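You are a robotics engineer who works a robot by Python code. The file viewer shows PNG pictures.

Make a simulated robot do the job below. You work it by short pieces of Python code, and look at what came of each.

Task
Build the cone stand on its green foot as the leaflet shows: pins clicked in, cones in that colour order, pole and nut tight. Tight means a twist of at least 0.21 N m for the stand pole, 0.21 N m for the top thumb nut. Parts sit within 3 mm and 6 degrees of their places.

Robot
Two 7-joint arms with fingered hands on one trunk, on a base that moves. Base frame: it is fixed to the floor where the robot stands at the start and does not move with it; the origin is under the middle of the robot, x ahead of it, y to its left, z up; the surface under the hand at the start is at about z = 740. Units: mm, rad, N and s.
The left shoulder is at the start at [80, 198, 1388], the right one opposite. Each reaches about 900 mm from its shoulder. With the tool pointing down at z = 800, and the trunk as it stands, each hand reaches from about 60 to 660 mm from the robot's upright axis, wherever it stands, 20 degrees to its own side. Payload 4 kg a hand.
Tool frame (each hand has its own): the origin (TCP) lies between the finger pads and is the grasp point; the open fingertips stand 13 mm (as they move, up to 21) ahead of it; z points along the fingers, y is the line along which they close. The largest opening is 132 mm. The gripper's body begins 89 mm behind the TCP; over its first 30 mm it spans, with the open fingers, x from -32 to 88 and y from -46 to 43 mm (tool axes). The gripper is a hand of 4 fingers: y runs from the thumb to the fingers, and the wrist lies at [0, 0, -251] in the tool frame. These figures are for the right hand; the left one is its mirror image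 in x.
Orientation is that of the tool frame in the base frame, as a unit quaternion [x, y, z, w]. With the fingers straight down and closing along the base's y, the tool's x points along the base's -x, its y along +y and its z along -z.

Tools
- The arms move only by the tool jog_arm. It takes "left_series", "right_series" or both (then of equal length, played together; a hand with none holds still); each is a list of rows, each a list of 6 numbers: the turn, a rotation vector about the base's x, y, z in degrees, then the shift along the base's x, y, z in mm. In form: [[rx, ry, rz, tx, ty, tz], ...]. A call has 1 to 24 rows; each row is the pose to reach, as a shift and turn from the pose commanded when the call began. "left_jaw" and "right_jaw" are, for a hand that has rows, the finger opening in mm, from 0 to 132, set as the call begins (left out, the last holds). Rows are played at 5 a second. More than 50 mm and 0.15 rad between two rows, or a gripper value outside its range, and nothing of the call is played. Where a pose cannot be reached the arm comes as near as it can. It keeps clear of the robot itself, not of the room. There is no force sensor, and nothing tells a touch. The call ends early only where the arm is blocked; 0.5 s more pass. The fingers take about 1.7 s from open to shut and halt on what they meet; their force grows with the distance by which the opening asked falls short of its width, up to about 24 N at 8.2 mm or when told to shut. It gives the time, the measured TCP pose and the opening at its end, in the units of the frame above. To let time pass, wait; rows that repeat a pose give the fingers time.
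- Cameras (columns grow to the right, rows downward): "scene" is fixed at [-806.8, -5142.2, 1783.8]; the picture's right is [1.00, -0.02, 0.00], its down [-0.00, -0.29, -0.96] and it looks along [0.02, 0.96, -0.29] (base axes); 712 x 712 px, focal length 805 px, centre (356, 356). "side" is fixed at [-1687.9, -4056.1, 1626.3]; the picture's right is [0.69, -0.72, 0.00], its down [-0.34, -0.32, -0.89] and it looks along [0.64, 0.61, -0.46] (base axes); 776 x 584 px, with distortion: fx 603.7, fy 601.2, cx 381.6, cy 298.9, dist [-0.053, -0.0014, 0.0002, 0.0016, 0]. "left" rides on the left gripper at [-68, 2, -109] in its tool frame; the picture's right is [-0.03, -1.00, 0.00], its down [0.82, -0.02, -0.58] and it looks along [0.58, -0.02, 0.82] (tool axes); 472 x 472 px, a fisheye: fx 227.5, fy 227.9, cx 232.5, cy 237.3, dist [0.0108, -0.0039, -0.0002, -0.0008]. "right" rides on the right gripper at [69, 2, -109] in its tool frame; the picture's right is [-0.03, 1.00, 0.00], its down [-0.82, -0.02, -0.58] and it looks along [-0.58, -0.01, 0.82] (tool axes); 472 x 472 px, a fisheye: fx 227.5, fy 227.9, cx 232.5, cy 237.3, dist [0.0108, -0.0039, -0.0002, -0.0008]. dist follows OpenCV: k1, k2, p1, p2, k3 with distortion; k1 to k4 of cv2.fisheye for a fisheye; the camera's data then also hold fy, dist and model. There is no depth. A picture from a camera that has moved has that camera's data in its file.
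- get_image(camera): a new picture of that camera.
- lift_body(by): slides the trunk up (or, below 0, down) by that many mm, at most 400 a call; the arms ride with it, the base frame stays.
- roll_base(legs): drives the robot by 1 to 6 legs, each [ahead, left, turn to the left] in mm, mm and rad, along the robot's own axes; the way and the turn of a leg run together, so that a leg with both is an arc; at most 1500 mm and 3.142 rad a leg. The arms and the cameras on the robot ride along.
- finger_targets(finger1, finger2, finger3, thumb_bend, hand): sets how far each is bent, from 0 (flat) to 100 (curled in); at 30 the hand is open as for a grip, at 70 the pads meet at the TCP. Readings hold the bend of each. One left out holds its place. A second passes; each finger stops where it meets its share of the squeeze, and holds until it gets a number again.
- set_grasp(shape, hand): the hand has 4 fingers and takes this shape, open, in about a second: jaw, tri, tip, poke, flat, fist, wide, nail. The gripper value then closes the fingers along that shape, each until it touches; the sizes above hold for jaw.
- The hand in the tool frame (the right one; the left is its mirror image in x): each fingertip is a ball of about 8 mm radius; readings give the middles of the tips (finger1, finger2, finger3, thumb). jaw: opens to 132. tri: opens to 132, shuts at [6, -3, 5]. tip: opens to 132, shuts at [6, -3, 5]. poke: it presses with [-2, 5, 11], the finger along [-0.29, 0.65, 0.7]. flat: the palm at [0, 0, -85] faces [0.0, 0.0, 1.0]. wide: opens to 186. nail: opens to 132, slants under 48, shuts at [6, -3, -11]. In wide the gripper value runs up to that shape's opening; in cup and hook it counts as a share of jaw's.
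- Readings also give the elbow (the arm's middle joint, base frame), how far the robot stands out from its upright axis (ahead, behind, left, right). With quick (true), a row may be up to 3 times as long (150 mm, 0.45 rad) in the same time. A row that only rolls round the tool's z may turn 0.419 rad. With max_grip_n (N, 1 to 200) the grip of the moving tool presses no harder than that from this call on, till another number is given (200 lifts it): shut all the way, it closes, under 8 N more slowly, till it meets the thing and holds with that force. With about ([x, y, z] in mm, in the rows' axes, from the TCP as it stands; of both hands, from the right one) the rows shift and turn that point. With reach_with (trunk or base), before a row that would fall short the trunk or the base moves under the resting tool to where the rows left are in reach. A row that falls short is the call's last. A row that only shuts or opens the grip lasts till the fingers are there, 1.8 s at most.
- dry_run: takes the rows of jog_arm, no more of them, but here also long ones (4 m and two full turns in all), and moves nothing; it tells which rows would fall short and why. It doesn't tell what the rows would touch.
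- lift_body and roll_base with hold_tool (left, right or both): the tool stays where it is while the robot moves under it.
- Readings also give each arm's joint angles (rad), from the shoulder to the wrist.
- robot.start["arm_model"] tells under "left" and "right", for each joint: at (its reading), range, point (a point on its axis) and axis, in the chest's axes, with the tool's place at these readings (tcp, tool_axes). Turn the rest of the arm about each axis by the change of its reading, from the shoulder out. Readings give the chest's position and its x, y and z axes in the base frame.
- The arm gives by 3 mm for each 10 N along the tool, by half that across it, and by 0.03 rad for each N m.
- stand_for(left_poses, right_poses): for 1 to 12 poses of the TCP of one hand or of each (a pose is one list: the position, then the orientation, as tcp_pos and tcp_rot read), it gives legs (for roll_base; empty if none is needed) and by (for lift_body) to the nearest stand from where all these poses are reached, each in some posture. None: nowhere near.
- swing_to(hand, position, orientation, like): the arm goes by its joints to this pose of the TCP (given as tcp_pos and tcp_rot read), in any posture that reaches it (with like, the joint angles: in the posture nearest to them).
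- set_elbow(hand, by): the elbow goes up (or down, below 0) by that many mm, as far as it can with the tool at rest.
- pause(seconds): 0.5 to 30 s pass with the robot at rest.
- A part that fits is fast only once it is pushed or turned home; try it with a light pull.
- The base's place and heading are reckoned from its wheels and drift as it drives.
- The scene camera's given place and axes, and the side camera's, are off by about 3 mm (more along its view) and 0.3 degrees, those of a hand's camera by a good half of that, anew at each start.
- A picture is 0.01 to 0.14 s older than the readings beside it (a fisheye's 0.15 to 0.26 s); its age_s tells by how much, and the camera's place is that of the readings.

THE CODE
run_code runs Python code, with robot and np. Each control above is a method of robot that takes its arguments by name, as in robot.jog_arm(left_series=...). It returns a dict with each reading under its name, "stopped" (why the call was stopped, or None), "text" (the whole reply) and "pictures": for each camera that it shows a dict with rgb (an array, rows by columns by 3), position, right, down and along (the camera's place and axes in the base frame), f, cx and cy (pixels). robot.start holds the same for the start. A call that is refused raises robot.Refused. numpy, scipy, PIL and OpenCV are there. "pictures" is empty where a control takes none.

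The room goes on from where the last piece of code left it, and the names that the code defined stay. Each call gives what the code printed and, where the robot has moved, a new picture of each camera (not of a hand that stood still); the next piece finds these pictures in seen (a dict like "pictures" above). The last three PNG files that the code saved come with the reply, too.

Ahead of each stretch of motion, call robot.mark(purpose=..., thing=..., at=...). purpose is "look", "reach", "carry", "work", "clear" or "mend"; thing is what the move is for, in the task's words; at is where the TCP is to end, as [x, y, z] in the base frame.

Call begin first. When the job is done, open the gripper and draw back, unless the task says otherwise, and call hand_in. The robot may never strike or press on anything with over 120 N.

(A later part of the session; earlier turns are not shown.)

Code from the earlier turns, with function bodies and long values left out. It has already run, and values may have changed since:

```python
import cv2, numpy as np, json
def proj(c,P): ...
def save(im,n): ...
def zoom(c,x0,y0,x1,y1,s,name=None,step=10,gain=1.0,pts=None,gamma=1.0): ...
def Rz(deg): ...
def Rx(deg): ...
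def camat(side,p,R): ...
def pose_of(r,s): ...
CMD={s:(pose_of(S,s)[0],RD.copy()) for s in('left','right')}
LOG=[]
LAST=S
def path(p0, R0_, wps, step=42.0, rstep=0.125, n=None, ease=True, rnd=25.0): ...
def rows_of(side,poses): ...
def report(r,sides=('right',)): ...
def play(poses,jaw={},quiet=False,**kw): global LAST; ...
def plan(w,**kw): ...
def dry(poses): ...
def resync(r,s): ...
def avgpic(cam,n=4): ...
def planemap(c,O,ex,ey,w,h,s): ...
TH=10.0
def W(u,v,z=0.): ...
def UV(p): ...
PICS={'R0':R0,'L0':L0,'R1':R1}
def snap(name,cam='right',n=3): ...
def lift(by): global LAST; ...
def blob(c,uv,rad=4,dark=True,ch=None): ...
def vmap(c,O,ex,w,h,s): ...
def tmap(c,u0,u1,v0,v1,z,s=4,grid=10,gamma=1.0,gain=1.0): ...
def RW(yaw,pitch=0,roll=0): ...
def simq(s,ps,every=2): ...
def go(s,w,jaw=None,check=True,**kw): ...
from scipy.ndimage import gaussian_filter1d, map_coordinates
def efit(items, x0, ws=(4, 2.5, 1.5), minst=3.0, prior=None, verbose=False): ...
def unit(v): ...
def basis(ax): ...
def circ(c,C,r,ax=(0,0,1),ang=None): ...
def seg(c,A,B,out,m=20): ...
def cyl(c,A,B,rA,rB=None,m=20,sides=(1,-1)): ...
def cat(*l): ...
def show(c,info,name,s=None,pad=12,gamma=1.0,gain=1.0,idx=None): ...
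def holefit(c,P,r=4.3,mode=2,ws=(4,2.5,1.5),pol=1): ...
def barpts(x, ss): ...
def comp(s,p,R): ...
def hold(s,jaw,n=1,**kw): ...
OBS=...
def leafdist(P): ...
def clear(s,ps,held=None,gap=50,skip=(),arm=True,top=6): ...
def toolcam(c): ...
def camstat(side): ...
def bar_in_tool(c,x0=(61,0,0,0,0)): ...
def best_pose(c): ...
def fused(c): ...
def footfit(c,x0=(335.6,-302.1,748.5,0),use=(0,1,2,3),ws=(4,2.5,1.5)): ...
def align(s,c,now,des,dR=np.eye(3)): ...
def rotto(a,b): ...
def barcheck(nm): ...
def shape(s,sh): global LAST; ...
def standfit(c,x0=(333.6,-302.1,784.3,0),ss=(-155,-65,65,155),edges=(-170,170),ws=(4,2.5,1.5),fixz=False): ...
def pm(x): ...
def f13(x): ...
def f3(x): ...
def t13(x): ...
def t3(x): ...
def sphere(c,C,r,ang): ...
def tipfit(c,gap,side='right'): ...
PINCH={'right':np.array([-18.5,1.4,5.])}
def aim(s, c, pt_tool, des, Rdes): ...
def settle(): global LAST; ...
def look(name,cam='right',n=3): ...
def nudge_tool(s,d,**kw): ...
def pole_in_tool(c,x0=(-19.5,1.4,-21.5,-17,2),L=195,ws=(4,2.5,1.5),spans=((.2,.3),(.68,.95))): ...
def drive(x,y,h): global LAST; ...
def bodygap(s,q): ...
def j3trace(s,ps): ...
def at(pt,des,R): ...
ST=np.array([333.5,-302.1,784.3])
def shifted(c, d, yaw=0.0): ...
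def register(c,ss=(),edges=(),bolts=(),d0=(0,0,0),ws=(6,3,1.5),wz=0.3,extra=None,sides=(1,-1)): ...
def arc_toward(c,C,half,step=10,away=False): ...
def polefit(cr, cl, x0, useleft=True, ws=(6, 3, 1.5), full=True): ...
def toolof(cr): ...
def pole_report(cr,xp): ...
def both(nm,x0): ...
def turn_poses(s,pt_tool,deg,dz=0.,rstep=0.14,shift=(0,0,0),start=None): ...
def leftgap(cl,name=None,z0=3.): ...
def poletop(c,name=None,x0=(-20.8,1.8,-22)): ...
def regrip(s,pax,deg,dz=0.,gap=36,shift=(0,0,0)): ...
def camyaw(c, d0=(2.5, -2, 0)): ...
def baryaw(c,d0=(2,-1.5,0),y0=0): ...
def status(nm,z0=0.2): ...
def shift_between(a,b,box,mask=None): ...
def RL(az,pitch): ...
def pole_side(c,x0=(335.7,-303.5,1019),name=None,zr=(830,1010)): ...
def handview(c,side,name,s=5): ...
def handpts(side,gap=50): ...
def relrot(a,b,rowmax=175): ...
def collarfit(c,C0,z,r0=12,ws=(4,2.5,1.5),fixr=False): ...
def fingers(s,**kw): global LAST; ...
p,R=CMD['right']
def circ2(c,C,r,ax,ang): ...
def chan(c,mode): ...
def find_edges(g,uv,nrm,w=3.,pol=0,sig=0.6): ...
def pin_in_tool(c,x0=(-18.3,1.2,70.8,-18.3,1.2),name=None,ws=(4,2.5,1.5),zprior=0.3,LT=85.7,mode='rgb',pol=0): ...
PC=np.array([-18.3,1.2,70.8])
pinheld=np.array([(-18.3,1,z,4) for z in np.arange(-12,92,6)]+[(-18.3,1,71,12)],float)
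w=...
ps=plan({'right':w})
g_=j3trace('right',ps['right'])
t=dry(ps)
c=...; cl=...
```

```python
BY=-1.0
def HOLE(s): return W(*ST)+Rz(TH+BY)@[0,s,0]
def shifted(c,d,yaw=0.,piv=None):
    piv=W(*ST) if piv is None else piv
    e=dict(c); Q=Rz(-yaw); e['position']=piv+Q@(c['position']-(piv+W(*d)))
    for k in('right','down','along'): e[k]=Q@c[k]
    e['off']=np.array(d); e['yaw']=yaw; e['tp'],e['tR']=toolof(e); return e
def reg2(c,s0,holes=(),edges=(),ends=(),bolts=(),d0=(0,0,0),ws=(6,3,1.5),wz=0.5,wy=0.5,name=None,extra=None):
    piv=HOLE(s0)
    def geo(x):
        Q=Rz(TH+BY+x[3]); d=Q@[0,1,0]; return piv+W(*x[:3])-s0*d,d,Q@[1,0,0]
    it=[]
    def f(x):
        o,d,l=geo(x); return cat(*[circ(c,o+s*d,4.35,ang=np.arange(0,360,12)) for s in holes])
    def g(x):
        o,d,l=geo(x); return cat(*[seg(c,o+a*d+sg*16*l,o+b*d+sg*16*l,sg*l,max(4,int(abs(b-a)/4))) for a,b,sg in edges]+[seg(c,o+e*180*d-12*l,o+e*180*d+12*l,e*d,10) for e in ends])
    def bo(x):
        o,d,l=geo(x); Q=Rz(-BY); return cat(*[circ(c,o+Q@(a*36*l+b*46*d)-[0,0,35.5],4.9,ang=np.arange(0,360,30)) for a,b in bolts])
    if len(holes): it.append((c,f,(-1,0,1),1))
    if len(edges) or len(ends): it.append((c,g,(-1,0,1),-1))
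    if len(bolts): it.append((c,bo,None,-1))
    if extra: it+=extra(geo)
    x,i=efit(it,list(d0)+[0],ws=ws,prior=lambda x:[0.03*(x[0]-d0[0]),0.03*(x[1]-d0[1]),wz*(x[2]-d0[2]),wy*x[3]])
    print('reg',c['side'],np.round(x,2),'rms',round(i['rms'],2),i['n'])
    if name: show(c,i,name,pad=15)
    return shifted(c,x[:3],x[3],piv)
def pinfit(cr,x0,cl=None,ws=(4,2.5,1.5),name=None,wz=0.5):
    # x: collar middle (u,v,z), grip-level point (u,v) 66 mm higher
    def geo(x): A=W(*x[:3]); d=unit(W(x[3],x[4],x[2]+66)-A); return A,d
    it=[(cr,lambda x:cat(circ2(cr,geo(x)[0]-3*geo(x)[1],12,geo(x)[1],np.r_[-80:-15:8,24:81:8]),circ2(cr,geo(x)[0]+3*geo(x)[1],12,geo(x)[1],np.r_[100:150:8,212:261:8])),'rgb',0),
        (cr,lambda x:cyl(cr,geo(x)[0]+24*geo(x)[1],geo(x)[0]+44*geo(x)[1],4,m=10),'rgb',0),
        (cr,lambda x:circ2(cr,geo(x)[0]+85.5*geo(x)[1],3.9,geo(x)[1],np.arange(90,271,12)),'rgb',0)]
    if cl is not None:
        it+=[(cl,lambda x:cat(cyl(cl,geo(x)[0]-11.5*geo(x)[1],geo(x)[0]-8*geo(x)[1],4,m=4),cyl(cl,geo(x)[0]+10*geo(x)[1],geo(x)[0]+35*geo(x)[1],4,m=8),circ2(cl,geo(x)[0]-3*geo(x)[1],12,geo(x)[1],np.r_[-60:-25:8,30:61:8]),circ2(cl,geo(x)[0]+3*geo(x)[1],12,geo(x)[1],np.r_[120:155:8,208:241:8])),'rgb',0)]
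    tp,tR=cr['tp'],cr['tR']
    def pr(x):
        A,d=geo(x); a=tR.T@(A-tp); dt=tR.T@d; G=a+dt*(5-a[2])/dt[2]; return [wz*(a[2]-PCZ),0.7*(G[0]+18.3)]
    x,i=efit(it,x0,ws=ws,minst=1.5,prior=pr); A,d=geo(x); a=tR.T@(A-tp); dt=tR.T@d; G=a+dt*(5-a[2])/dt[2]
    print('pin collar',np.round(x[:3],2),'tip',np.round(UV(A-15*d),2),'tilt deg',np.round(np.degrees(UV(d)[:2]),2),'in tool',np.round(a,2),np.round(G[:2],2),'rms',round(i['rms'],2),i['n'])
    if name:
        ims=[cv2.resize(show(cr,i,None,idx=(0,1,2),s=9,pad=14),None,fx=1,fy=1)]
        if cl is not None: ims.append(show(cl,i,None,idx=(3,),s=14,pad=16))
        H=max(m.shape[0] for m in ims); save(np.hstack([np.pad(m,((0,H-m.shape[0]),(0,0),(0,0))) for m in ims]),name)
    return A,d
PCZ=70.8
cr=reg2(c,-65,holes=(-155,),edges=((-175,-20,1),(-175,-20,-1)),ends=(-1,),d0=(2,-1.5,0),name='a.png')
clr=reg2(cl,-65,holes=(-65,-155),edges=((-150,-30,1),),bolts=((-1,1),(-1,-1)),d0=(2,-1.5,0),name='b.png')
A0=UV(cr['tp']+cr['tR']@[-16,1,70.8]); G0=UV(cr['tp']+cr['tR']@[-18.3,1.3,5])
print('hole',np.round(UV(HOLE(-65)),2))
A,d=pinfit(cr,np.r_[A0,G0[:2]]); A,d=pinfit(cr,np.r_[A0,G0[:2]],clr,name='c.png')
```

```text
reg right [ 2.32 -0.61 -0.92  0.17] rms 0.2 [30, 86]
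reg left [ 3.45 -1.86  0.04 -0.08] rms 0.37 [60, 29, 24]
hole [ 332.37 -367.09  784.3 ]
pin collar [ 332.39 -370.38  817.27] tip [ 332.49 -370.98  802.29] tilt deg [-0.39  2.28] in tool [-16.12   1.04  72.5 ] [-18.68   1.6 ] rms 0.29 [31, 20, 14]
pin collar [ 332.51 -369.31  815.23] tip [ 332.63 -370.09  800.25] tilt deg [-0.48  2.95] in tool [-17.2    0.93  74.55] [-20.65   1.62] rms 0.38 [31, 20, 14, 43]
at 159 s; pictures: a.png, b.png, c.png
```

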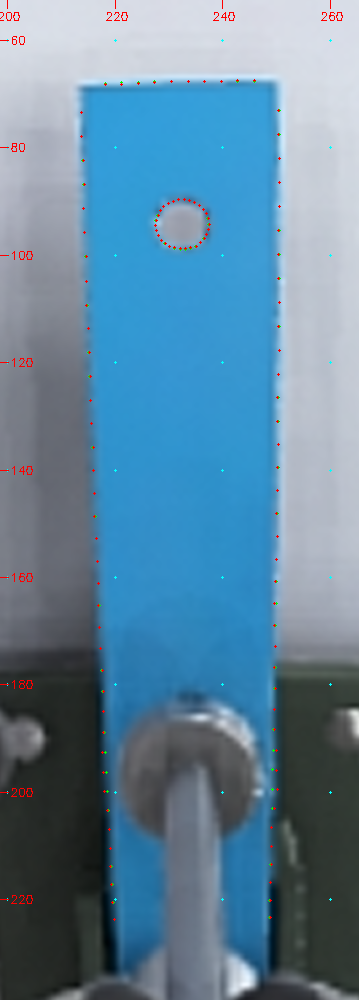

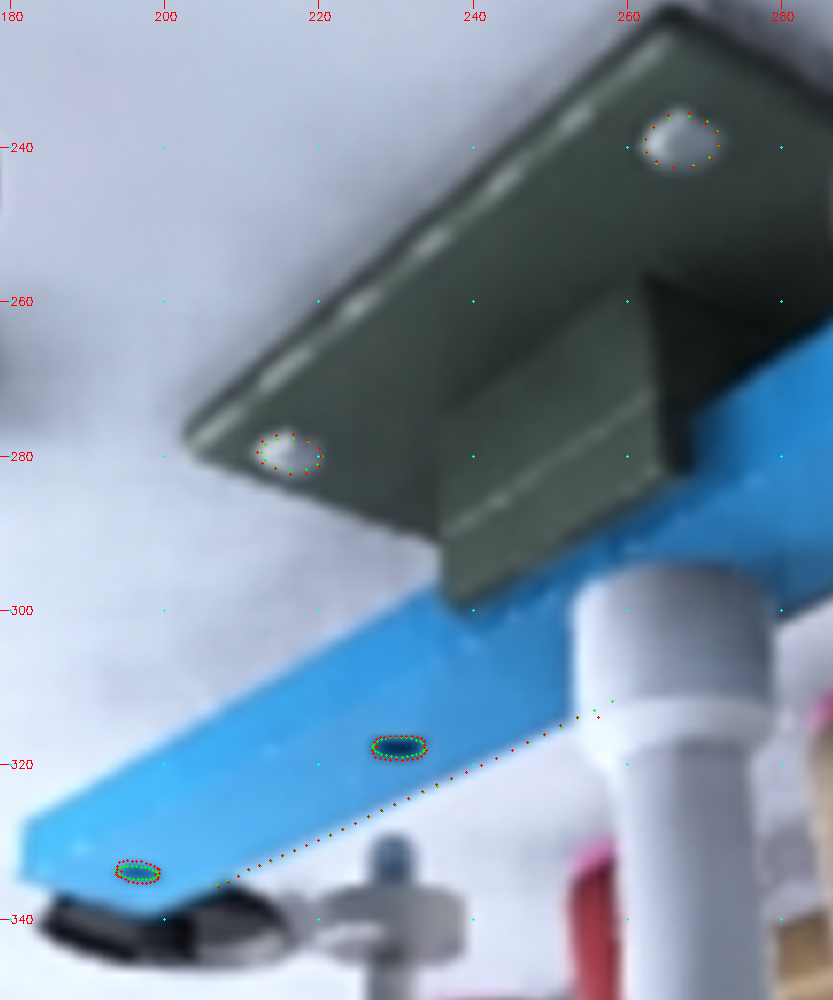

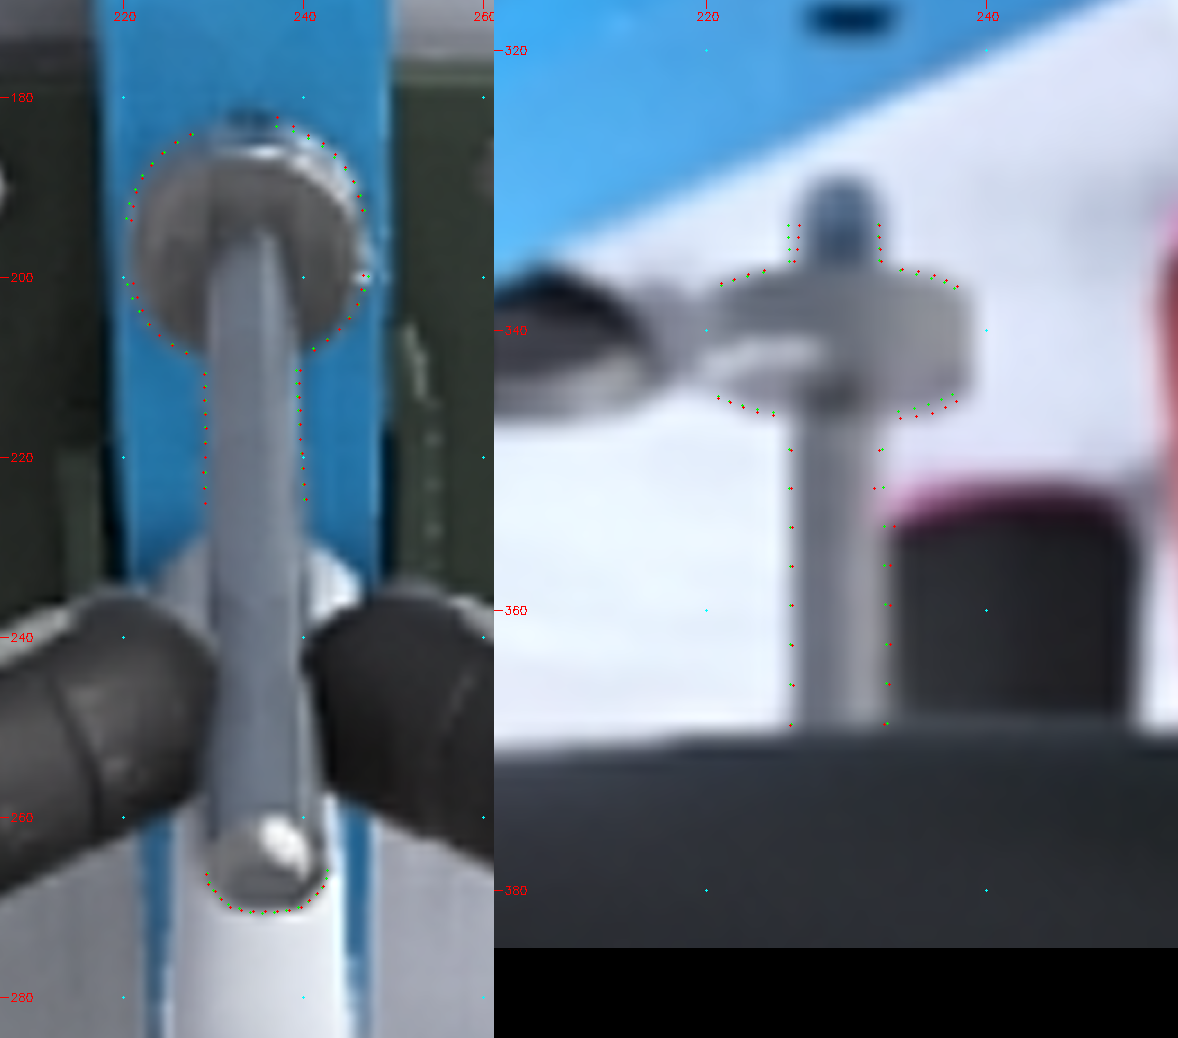

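```python
PCZ=74.5
def pinfit(cr,x0=None,cl=None,ws=(4,2.5,1.5),name=None,wz=1.0,pcz=None,guess=(-17.5,1.1)):
    pcz=PCZ if pcz is None else pcz; tp,tR=cr['tp'],cr['tR']
    if x0 is None: x0=np.r_[UV(tp+tR@[guess[0],guess[1],pcz]),UV(tp+tR@[-18.4,1.3,pcz-66])[:2]]
    def geo(x): A=W(*x[:3]); d=unit(W(x[3],x[4],x[2]+66)-A); return A,d
    it=[(cr,lambda x:cat(circ2(cr,geo(x)[0]-3*geo(x)[1],12,geo(x)[1],np.r_[-80:-15:8,24:81:8]),circ2(cr,geo(x)[0]+3*geo(x)[1],12,geo(x)[1],np.r_[100:150:8,212:261:8])),'rgb',0),
        (cr,lambda x:cyl(cr,geo(x)[0]+26*geo(x)[1],geo(x)[0]+46*geo(x)[1],4,m=10),'rgb',0),
        (cr,lambda x:circ2(cr,geo(x)[0]+89*geo(x)[1],3.9,geo(x)[1],np.arange(90,271,12)),'rgb',0)]
    if cl is not None:
        it+=[(cl,lambda x:cat(cyl(cl,geo(x)[0]+10*geo(x)[1],geo(x)[0]+35*geo(x)[1],4,m=8),circ2(cl,geo(x)[0]-3*geo(x)[1],12,geo(x)[1],np.r_[-60:-25:8,30:61:8]),circ2(cl,geo(x)[0]+3*geo(x)[1],12,geo(x)[1],np.r_[120:155:8,208:241:8])),'rgb',0)]
    def pr(x):
        A,d=geo(x); a=tR.T@(A-tp); dt=tR.T@d; G=a+dt*(5-a[2])/dt[2]; return [wz*(a[2]-pcz),0.7*(G[0]+18.4)]
    x,i=efit(it,x0,ws=ws,minst=1.5,prior=pr); A,d=geo(x); a=tR.T@(A-tp); dt=tR.T@d; G=a+dt*(5-a[2])/dt[2]
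    print('pin collar',np.round(x[:3],2),'tip',np.round(UV(A-15*d),2),'tilt deg',np.round(np.degrees(UV(d)[:2]),2),'in tool',np.round(a,2),np.round(G[:2],2),'rms',round(i['rms'],2),i['n'],'toppx',np.round(proj(cr,A+89*d),2))
    if name:
        ims=[show(cr,i,None,idx=(0,1,2),s=7,pad=14)]
        if cl is not None: ims.append(show(cl,i,None,idx=(3,),s=11,pad=16))
        H=max(m.shape[0] for m in ims); save(np.hstack([np.pad(m,((0,H-m.shape[0]),(0,0),(0,0))) for m in ims]),name)
    return A,d
pinfit(fused(PICS['R40'])); pinfit(fused(PICS['R41']))
A,d=pinfit(cr); A,d=pinfit(cr,cl=clr,wz=0.2)
tip=A-15*d
r=go('right',[align('right',cr,tip,HOLE(-65)+[0,0,3.5],rotto(d,[0,0,1]))],step=5,rstep=0.015,check=False)
c=look('R43'); cl=fused(snap('L43','left'))
cr=reg2(c,-65,holes=(-155,),edges=((-175,-20,1),(-175,-20,-1)),ends=(-1,),d0=(2,-1,0))
clr=reg2(cl,-65,holes=(-155,),edges=((-150,-100,1),),bolts=((-1,1),(-1,-1)),d0=(3.4,-1.9,0))
print('hole',np.round(UV(HOLE(-65)),2)); A,d=pinfit(cr,guess=(-16.5,1)); A2,d2=pinfit(cr,cl=clr,wz=0.2,guess=(-16.5,1),name='a.png')
```

```text
pin collar [ 614.98 -479.85  763.61] tip [ 614.92 -479.66  748.62] tilt deg [ 0.2  -0.73] in tool [-20.44   0.9   74.58] [-19.55   0.93] rms 0.57 [27, 20, 15] toppx [234.52 267.55]
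pin collar [ 615.88 -483.68  797.37] tip [ 615.89 -483.79  782.37] tilt deg [-0.02  0.41] in tool [-18.52   1.15  74.84] [-18.97   1.37] rms 0.6 [27, 15, 13] toppx [235.39 266.96]
pin collar [ 332.4  -369.37  815.02] tip [ 332.5  -369.55  800.02] tilt deg [-0.39  0.69] in tool [-17.14   1.04  74.76] [-17.84   1.6 ] rms 0.22 [31, 20, 14] toppx [235.93 265.66]
pin collar [ 332.5  -369.26  814.97] tip [ 332.62 -369.44  799.97] tilt deg [-0.46  0.69] in tool [-17.26   0.94  74.81] [-17.96   1.59] rms 0.39 [31, 20, 14, 35] toppx [235.96 265.75]
t 159.8 stopped None {}
right p [ 397.9 -322.4  875.3] err [ 2.4 -2.7 -0.1] rot err deg [-0.18  0.28 -0.18] gap 37.2 q [-0.051, -0.869, 0.906, 1.588, 2.485, 2.005, -0.613] elbow [102.0, -392.4, 1146.7]
chest [74.8, -190.8, 1421.3] base [75.2, -193.0, 0.173]
UV [ 335.9 -386.6  875.3] tips [[17.6, 26.2, 5.0], [-18.0, 10.5, 3.0], [-18.8, -8.8, 3.5], [19.0, -26.3, 6.2]] bend [59.0, 70.0, 70.0, 60.0]
reg right [ 1.52 -0.64 -0.69  0.12] rms 0.15 [30, 86]
reg left [ 2.85 -2.51  0.36 -0.08] rms 0.43 [30, 10, 24]
hole [ 332.37 -367.09  784.3 ]
pin collar [ 332.9  -367.5   802.07] tip [ 332.88 -367.48  787.07] tilt deg [ 0.07 -0.08] in tool [-17.18   0.97  74.66] [-17.72   1.6 ] rms 0.2 [30, 20, 13] toppx [235.96 265.56]
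pin collar [ 332.97 -367.24  801.69] tip [ 332.96 -367.25  786.69] tilt deg [0.03 0.02] in tool [-17.43   0.91  75.04] [-18.1   1.6] rms 0.32 [30, 20, 13, 34] toppx [235.98 265.64]
at 160 s; pictures: scene, right, side, a.png
```

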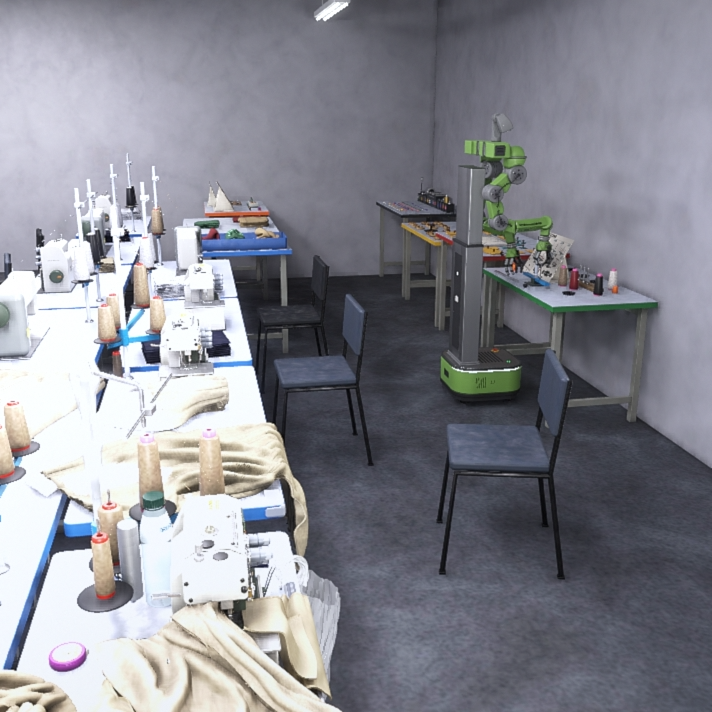

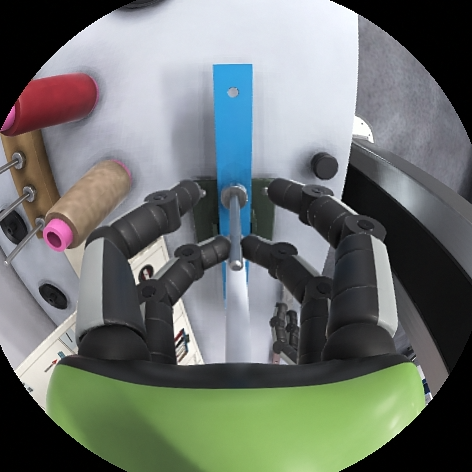

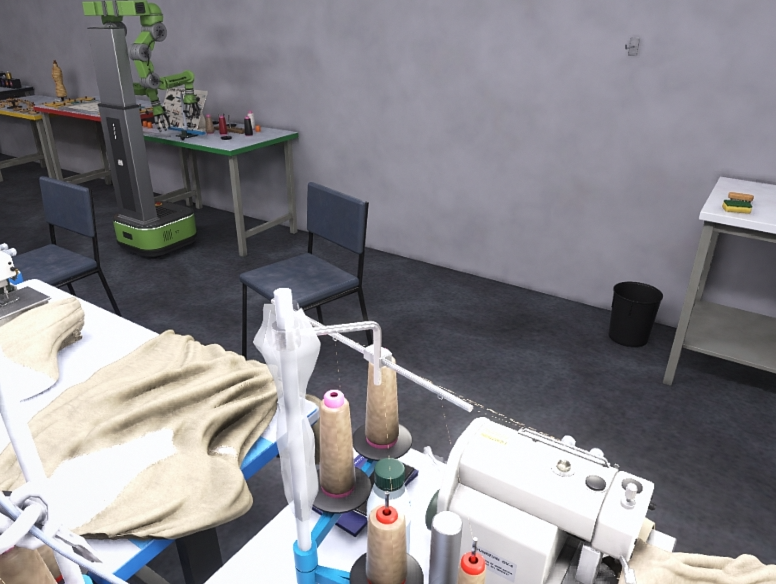

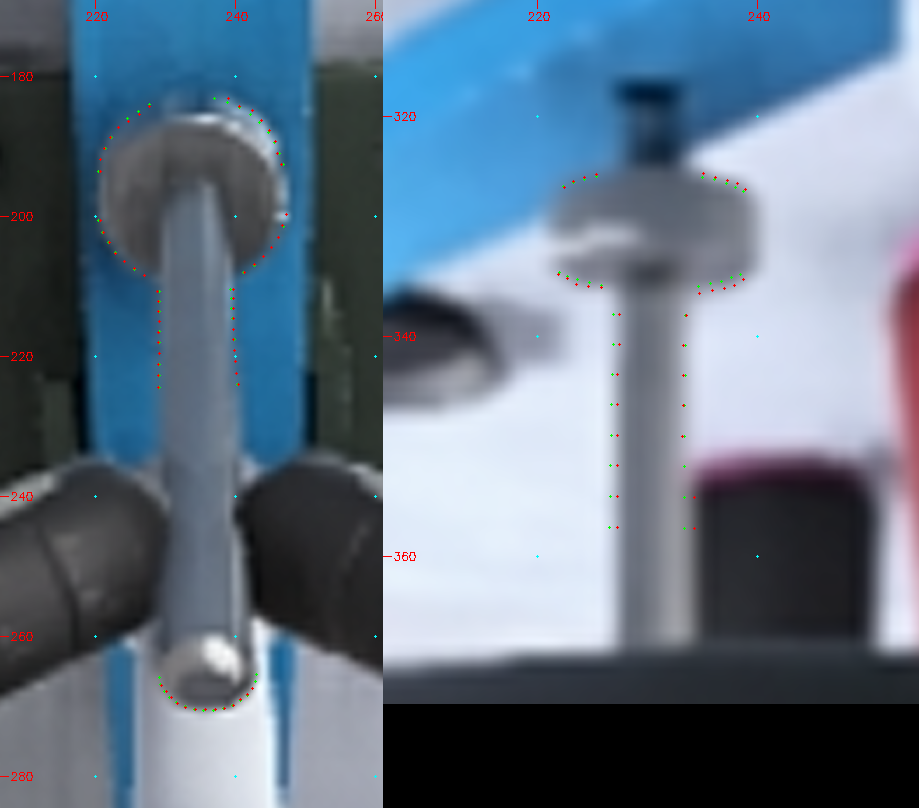

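```python
robot.mark(purpose='work',thing='pin',at=(CMD['right'][0]-[0,0,15]).tolist())
p,R=CMD['right']; sh=W(-0.55,0.25,0)
r=play({'right':[(p+sh+[0,0,-z],R) for z in(1,3,5.5,8.5,11.5,14,16.5,18.5)]})
def pinlook(nm,s0=-65,left=True,pcz=None,**kw):
    c=look('R'+nm); print('tips',LAST['right_fingertips'][1:3],'TCP z err',round(c['tp'][2]-CMD['right'][0][2],2))
    cr=reg2(c,s0,**REG[s0],d0=D0); out=pinfit(cr,pcz=pcz,wz=0.15,**kw)
    if left:
        cl=fused(snap('L'+nm,'left')); clr=reg2(cl,-65,holes=(-155,),edges=((-150,-100,1),),bolts=((-1,1),(-1,-1)),d0=(3.4,-1.9,0))
        out=pinfit(cr,np.r_[UV(out[0]),UV(out[0]+66*out[1])[:2]],cl=clr,wz=0.05,pcz=pcz,name='a.png')
    return cr,out
REG={-65:dict(holes=(-155,),edges=((-175,-30,1),(-175,-30,-1)),ends=(-1,))}; D0=(2,-1,0)
cr,(A,d)=pinlook('44',pcz=74)
```

```text
t 163.0 stopped None {}
right p [ 396.7 -321.5  857. ] err [ 1.8 -1.9  0.1] rot err deg [-0.17  0.12 -0.18] gap 37.2 q [-0.049, -0.84, 0.857, 1.562, 2.52, 1.939, -0.579] elbow [103.1, -390.8, 1143.6]
chest [74.7, -190.5, 1421.3] base [75.2, -193.0, 0.173]
tips [[-17.8, 4.5, 0.8], [-17.9, -3.8, 1.4]] TCP z err 0.8
reg right [ 1.61 -0.54 -0.46  0.12] rms 0.12 [30, 82]
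pin collar [ 332.32 -368.    792.14] tip [ 332.37 -366.9   777.18] tilt deg [-0.2  -4.21] in tool [-16.67   0.68  66.19] [-12.71   1.51] rms 0.73 [28, 20, 6] toppx [236.15 266.46]
reg left [ 2.95 -2.31  0.41 -0.03] rms 0.46 [30, 11, 24]
pin collar [ 332.38 -368.35  792.58] tip [ 332.43 -366.58  777.69] tilt deg [-0.2  -6.77] in tool [-16.33   0.62  65.74] [-9.65  1.42] rms 0.78 [27, 18, 16, 34] toppx [235.83 260.26]
at 164 s; pictures: scene, right, side, a.png
```

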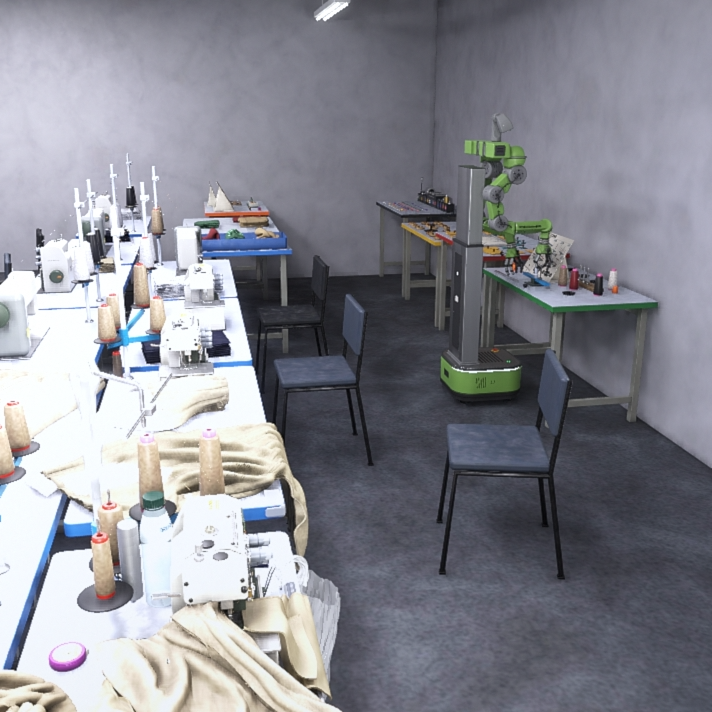

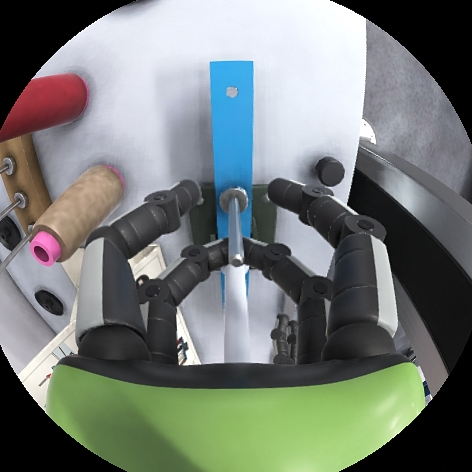

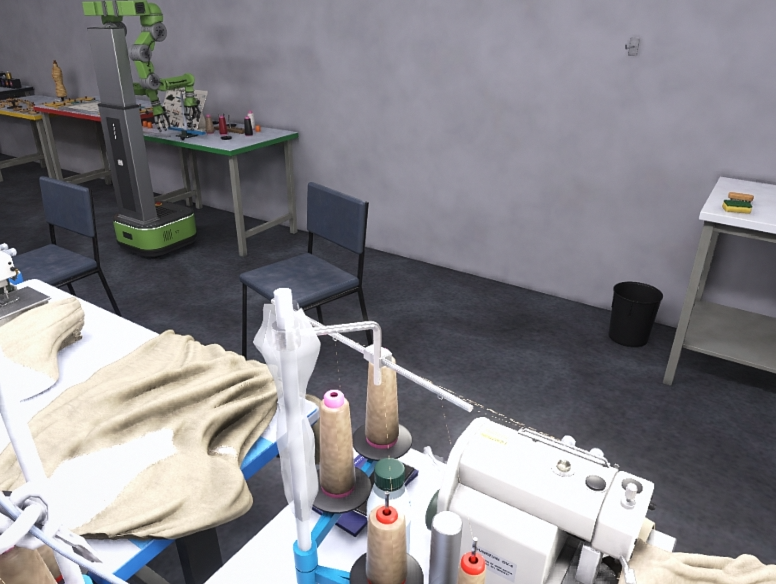

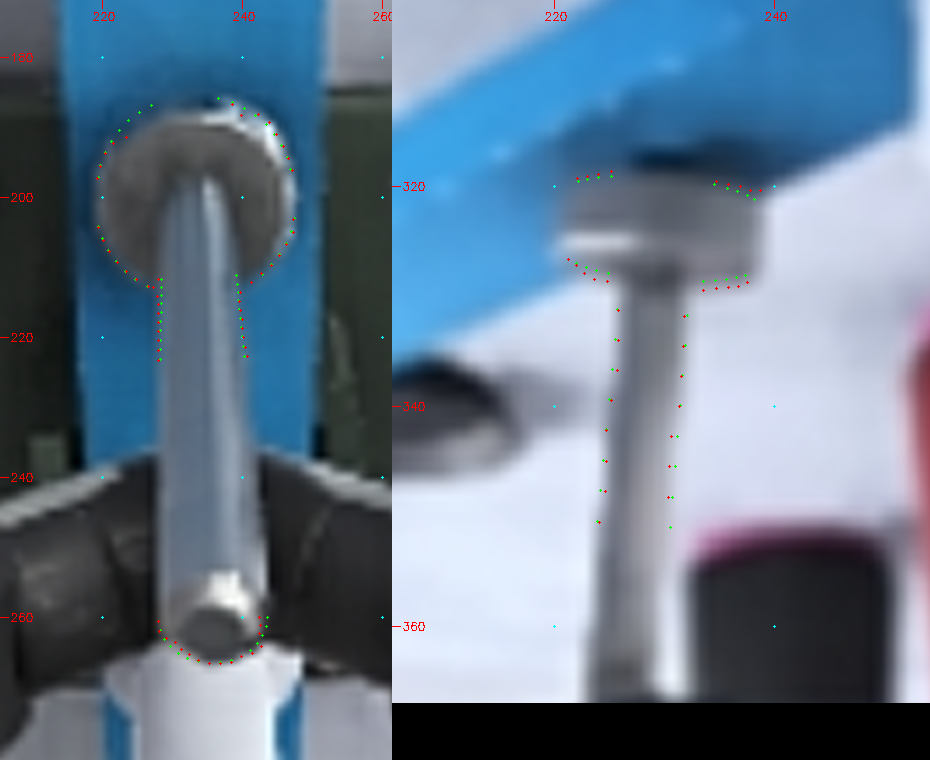

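```python
robot.mark(purpose='mend',thing='pin',at=(CMD['right'][0]-[0,0,48]).tolist())
r=hold('right',36)
c=look('R45'); cl=fused(snap('L45','left'))
cr=reg2(c,-65,**REG[-65],d0=D0); clr=reg2(cl,-65,holes=(-155,),edges=((-150,-100,1),),bolts=((-1,1),(-1,-1)),d0=(3.4,-1.9,0))
def pinfree(cr,x0,cl=None,name=None,ws=(5,3,1.5),zp=0.,shaft=(26,46),top=True):
    def geo(x): A=W(*x[:3]); d=unit(W(x[3],x[4],x[2]+66)-A); return A,d
    it=[(cr,lambda x:cat(circ2(cr,geo(x)[0]-3*geo(x)[1],12,geo(x)[1],np.r_[-80:81:8]),circ2(cr,geo(x)[0]+3*geo(x)[1],12,geo(x)[1],np.r_[100:150:8,212:261:8])),'rgb',0),
        (cr,lambda x:cyl(cr,geo(x)[0]+shaft[0]*geo(x)[1],geo(x)[0]+shaft[1]*geo(x)[1],4,m=10),'rgb',0)]
    if top: it.append((cr,lambda x:circ2(cr,geo(x)[0]+89*geo(x)[1],3.9,geo(x)[1],np.arange(90,271,12)),'rgb',0))
    if cl is not None:
        it+=[(cl,lambda x:cat(cyl(cl,geo(x)[0]+10*geo(x)[1],geo(x)[0]+40*geo(x)[1],4,m=8),circ2(cl,geo(x)[0]-3*geo(x)[1],12,geo(x)[1],np.r_[-60:-25:8,30:61:8]),circ2(cl,geo(x)[0]+3*geo(x)[1],12,geo(x)[1],np.r_[120:155:8,208:241:8])),'rgb',0)]
    x,i=efit(it,x0,ws=ws,minst=1.5,prior=lambda x:[zp*(x[2]-x0[2]),.02*(x[3]-x0[3]),.02*(x[4]-x0[4])]); A,d=geo(x)
    print('pin collar',np.round(x[:3],2),'tilt deg',np.round(np.degrees(UV(d)[:2]),2),'rms',round(i['rms'],2),i['n'])
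    if name:
        ims=[show(cr,i,None,idx=range(3 if top else 2),s=6,pad=14)]
        if cl is not None: ims.append(show(cl,i,None,idx=(len(it)-1,),s=11,pad=16))
        H=max(m.shape[0] for m in ims); save(np.hstack([np.pad(m,((0,H-m.shape[0]),(0,0),(0,0))) for m in ims]),name)
    return A,d
A,d=pinfree(cr,[332.4,-368,792.4,332.3,-375],clr,'a.png',ws=(8,4,1.5))
```

```text
t 164.2 stopped None {}
right p [ 396.6 -322.4  857.2] err [ 1.7 -2.8  0.3] rot err deg [-0.17  0.12 -0.18] gap 35.1 q [-0.049, -0.84, 0.857, 1.562, 2.52, 1.939, -0.579] elbow [103.1, -390.8, 1143.6]
chest [74.7, -190.9, 1421.3] base [75.2, -193.0, 0.173]
tips [[17.6, 26.2, 5.0], [-18.2, 25.2, 5.9], [-18.2, -24.8, 4.8], [19.0, -26.3, 6.2]] bend [59.0, 60.0, 60.0, 60.0]
reg right [ 1.53 -0.65 -0.09  0.12] rms 0.12 [30, 82]
reg left [ 3.08 -2.37  0.32  0.09] rms 0.44 [30, 11, 24]
pin collar [ 332.41 -368.46  792.87] tilt deg [-0.27 -5.61] rms 0.41 [28, 20, 15, 34]
at 165 s; pictures: scene, side, a.png
```

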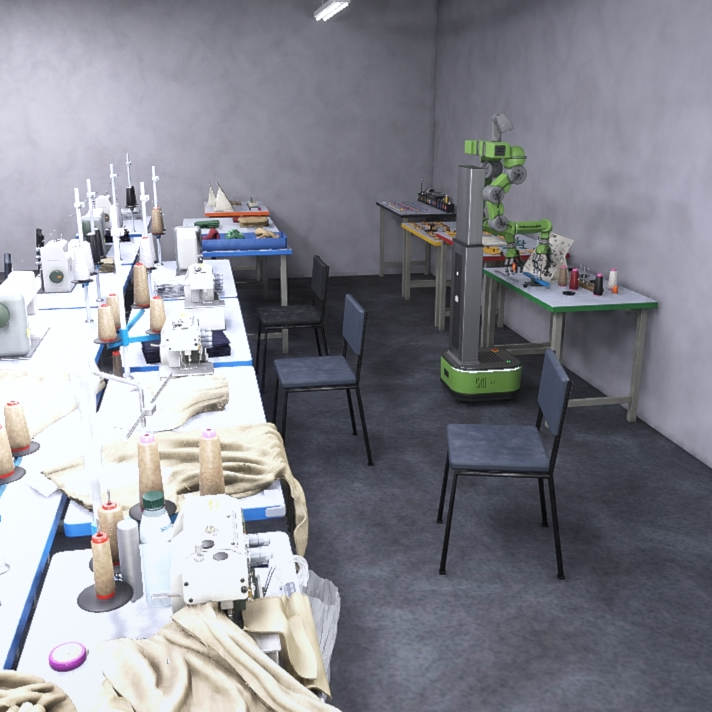

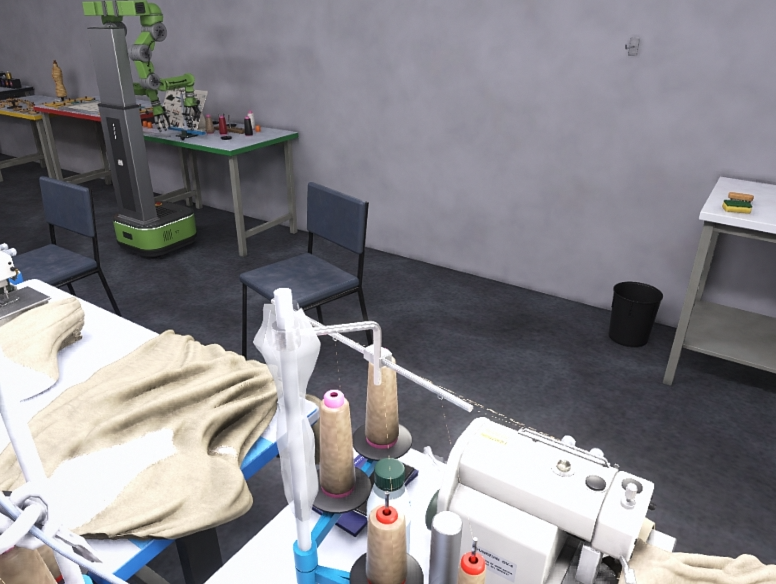

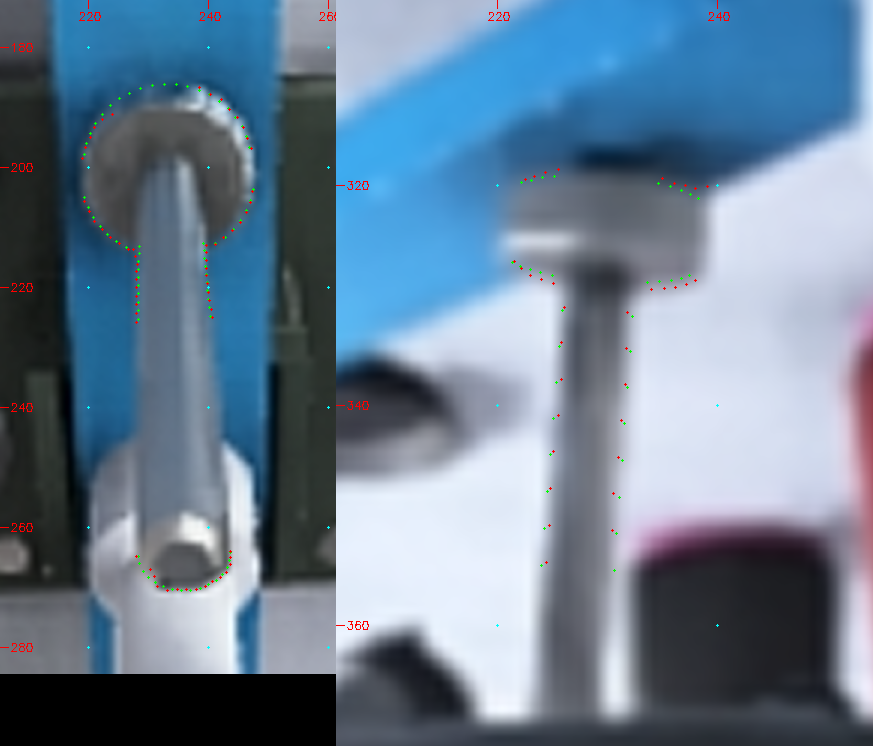

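```python
Rv=RW(90)
g1=aim('right',cr,PINCH['right'],W(332.4,-369.3,805.6),Rv)
ps=plan({'right':[g1]},step=18); clear('right',ps['right'],None,36); j3trace('right',ps['right'])
r=play(ps)
fingers('right',finger2=72,finger3=72)
c=look('R46'); cl=fused(snap('L46','left')); print(LAST['right_fingertips'])
zoom(c,180,190,300,350,6,'a.png',gamma=.7); zoom(cl,190,290,290,370,10,'b.png',gamma=.8)
```

```text
rows 4 clear: [('hand/pole', 20, 0), ('arm/pole', 34, 3), ('hand/footblock', 35, 3), ('hand/tan', 50, 2), ('hand/table', 57, 3), ('hand/nut', 60, 3)]
qmin [-0.06 -0.83  0.74  1.48  2.54  1.75 -0.56  0.  ] qmax [-0.06 -0.76  0.83  1.55  2.6   1.9  -0.49  0.01] end [-0.06 -0.76  0.74  1.48  2.6   1.75 -0.49  0.  ]
right body gap [18, 18, 18, 18]
t 165.8 stopped None {}
right p [ 397.  -324.1  808.1] err [ 1.5 -2.5 -1.6] rot err deg [ 0.05  0.05 -0.06] gap 35.2 q [-0.047, -0.757, 0.737, 1.48, 2.604, 1.754, -0.503] elbow [104.9, -390.9, 1130.2]
chest [74.7, -190.8, 1421.4] base [75.2, -193.0, 0.173]
t 166.8 tips [[17.6, 26.2, 5.0], [-17.5, 13.5, 6.1], [-17.8, -13.0, 5.8], [19.0, -26.3, 6.2]] [59.0, 67.0, 67.0, 60.0] None
[[17.6, 26.2, 5.0], [-17.5, 13.5, 6.1], [-17.8, -13.0, 5.8], [19.0, -26.3, 6.2]]
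at 167 s; pictures: scene, right, side, a.png, b.png
```

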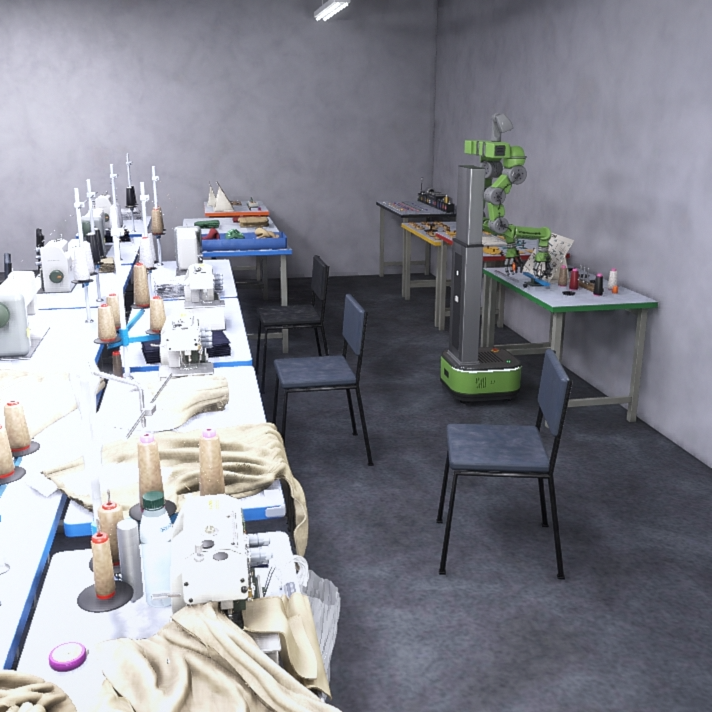

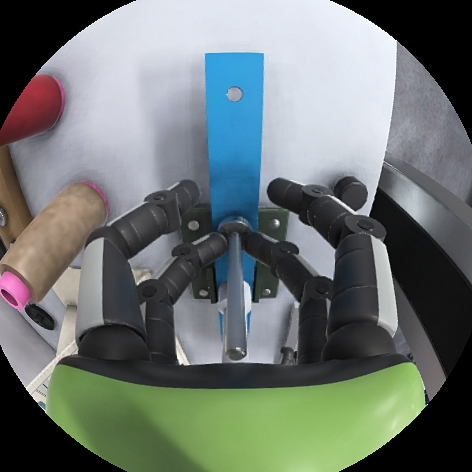

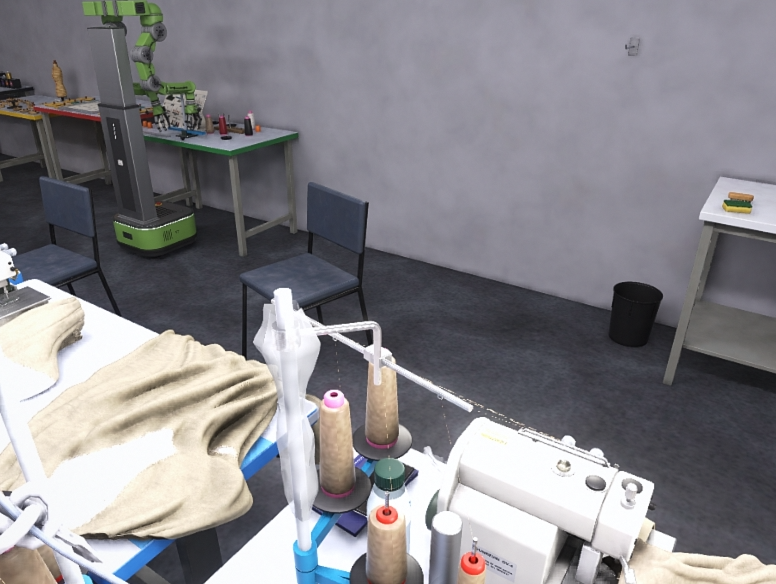

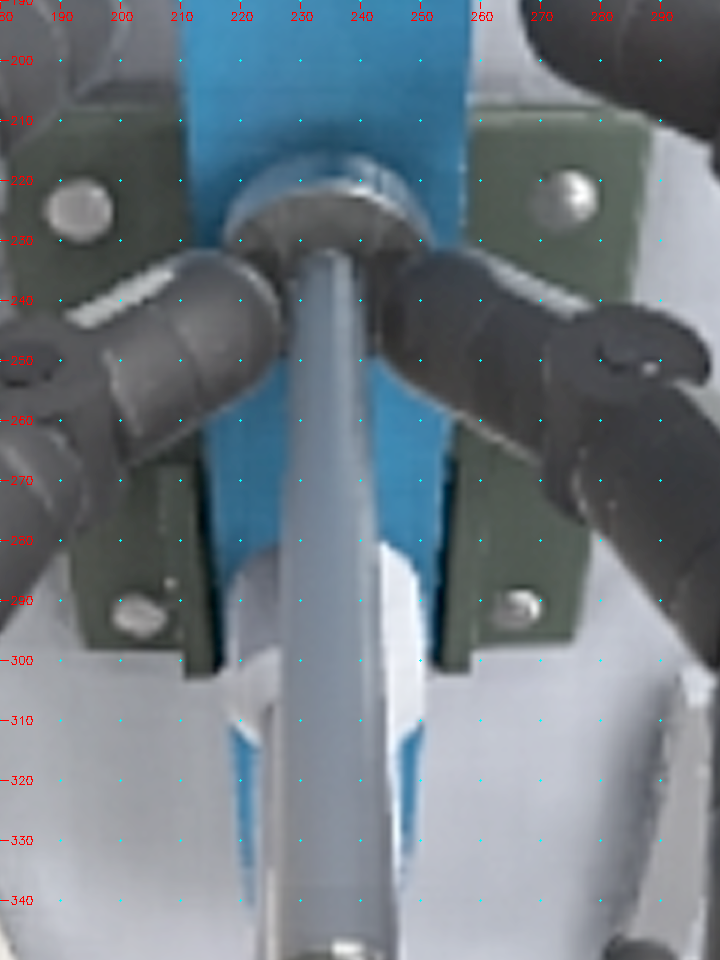

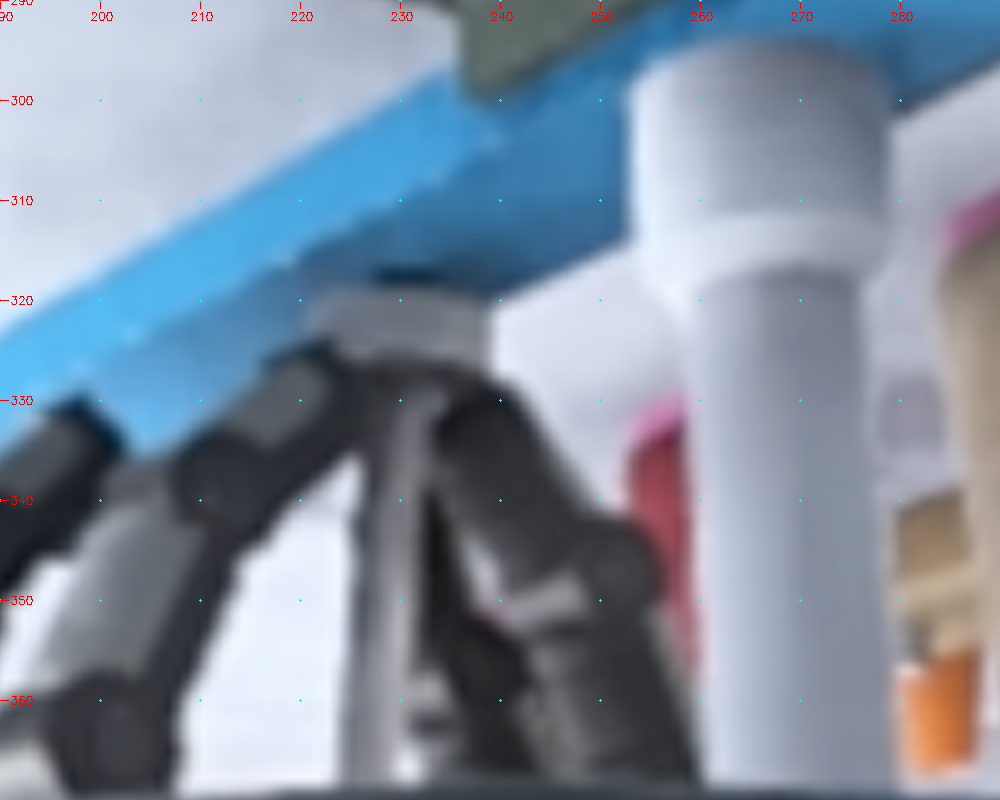

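```python
import inspect
print({k:v for k,v in LAST.items() if k not in('pictures','text')})
a=robot.get_image(camera='right'); b=robot.get_image(camera='left'); s_=robot.get_image(camera='side')
print(a.keys())
def pic(r,k): 
    return r['pictures'][k]
save(cv2.resize(pic(a,'right')['rgb'],None,fx=2,fy=2,interpolation=cv2.INTER_CUBIC),'a.png')
save(cv2.resize(pic(b,'left')['rgb'],None,fx=2,fy=2,interpolation=cv2.INTER_CUBIC),'b.png')
save(pic(s_,'side')['rgb'],'c.png')
```

```text
{'stopped': None, 'time': 167.3, 'left_tcp_pos': [263.5, -172.6, 805.8], 'left_tcp_rot': [0.916, -0.388, 0.097, 0.042], 'left_finger_gap': 69.5, 'left_shape': 'jaw', 'left_bend': [49.0, 49.0, 49.0, 49.0], 'left_fingertips': [[-18.0, 42.7, 5.1], [17.8, 43.2, 4.4], [17.4, -43.4, 6.3], [-18.4, -42.6, 5.0]], 'left_joint angles': [-1.119, -0.59, 0.255, 1.827, 2.667, 1.524, 1.279], 'left_elbow': [50.6, 109.7, 1110.9], 'right_tcp_pos': [397.2, -323.3, 809.6], 'right_tcp_rot': [0.768, -0.641, -0.002, -0.003], 'right_finger_gap': 36.7, 'right_shape': 'fingers', 'right_bend': [59.0, 67.0, 67.0, 60.0], 'right_fingertips': [[17.6, 26.2, 5.0], [-17.5, 13.5, 6.1], [-17.8, -13.0, 5.8], [19.0, -26.3, 6.2]], 'right_joint angles': [-0.044, -0.759, 0.738, 1.482, 2.606, 1.758, -0.508], 'right_elbow': [104.9, -390.9, 1130.2], 'trunk travel left (down, up)': [-831.0, 9.0], 'robot x, y, heading': [75.2, -193.0, 0.173], 'stands out': [361.0, 275.0, 367.0, 282.0], 'chest position': [72.6, -191.1, 1420.7], 'chest axes': [[0.9852, 0.1716, 0.0], [-0.1716, 0.9852, 0.0], [0.0, 0.0, 1.0]], 'cmd': {'left': (array([ 259.37996585, -169.53475549,  808.        ]), array([[ 0.67947842, -0.7193398 ,  0.1444276 ],
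       [-0.7036205 , -0.69465837, -0.14955915],
       [ 0.20791169,  0.        , -0.9781476 ]])), 'right': (array([ 395.51104792, -321.57470609,  809.67088033]), array([[ 0.17985834, -0.98369063,  0.00193175],
       [-0.98368793, -0.17985114,  0.00341049],
       [-0.00300744, -0.00251364, -0.99999232]]))}}
dict_keys(['stopped', 'text', 'taken', 'pictures'])
at 167 s; pictures: a.png, b.png, c.png
```

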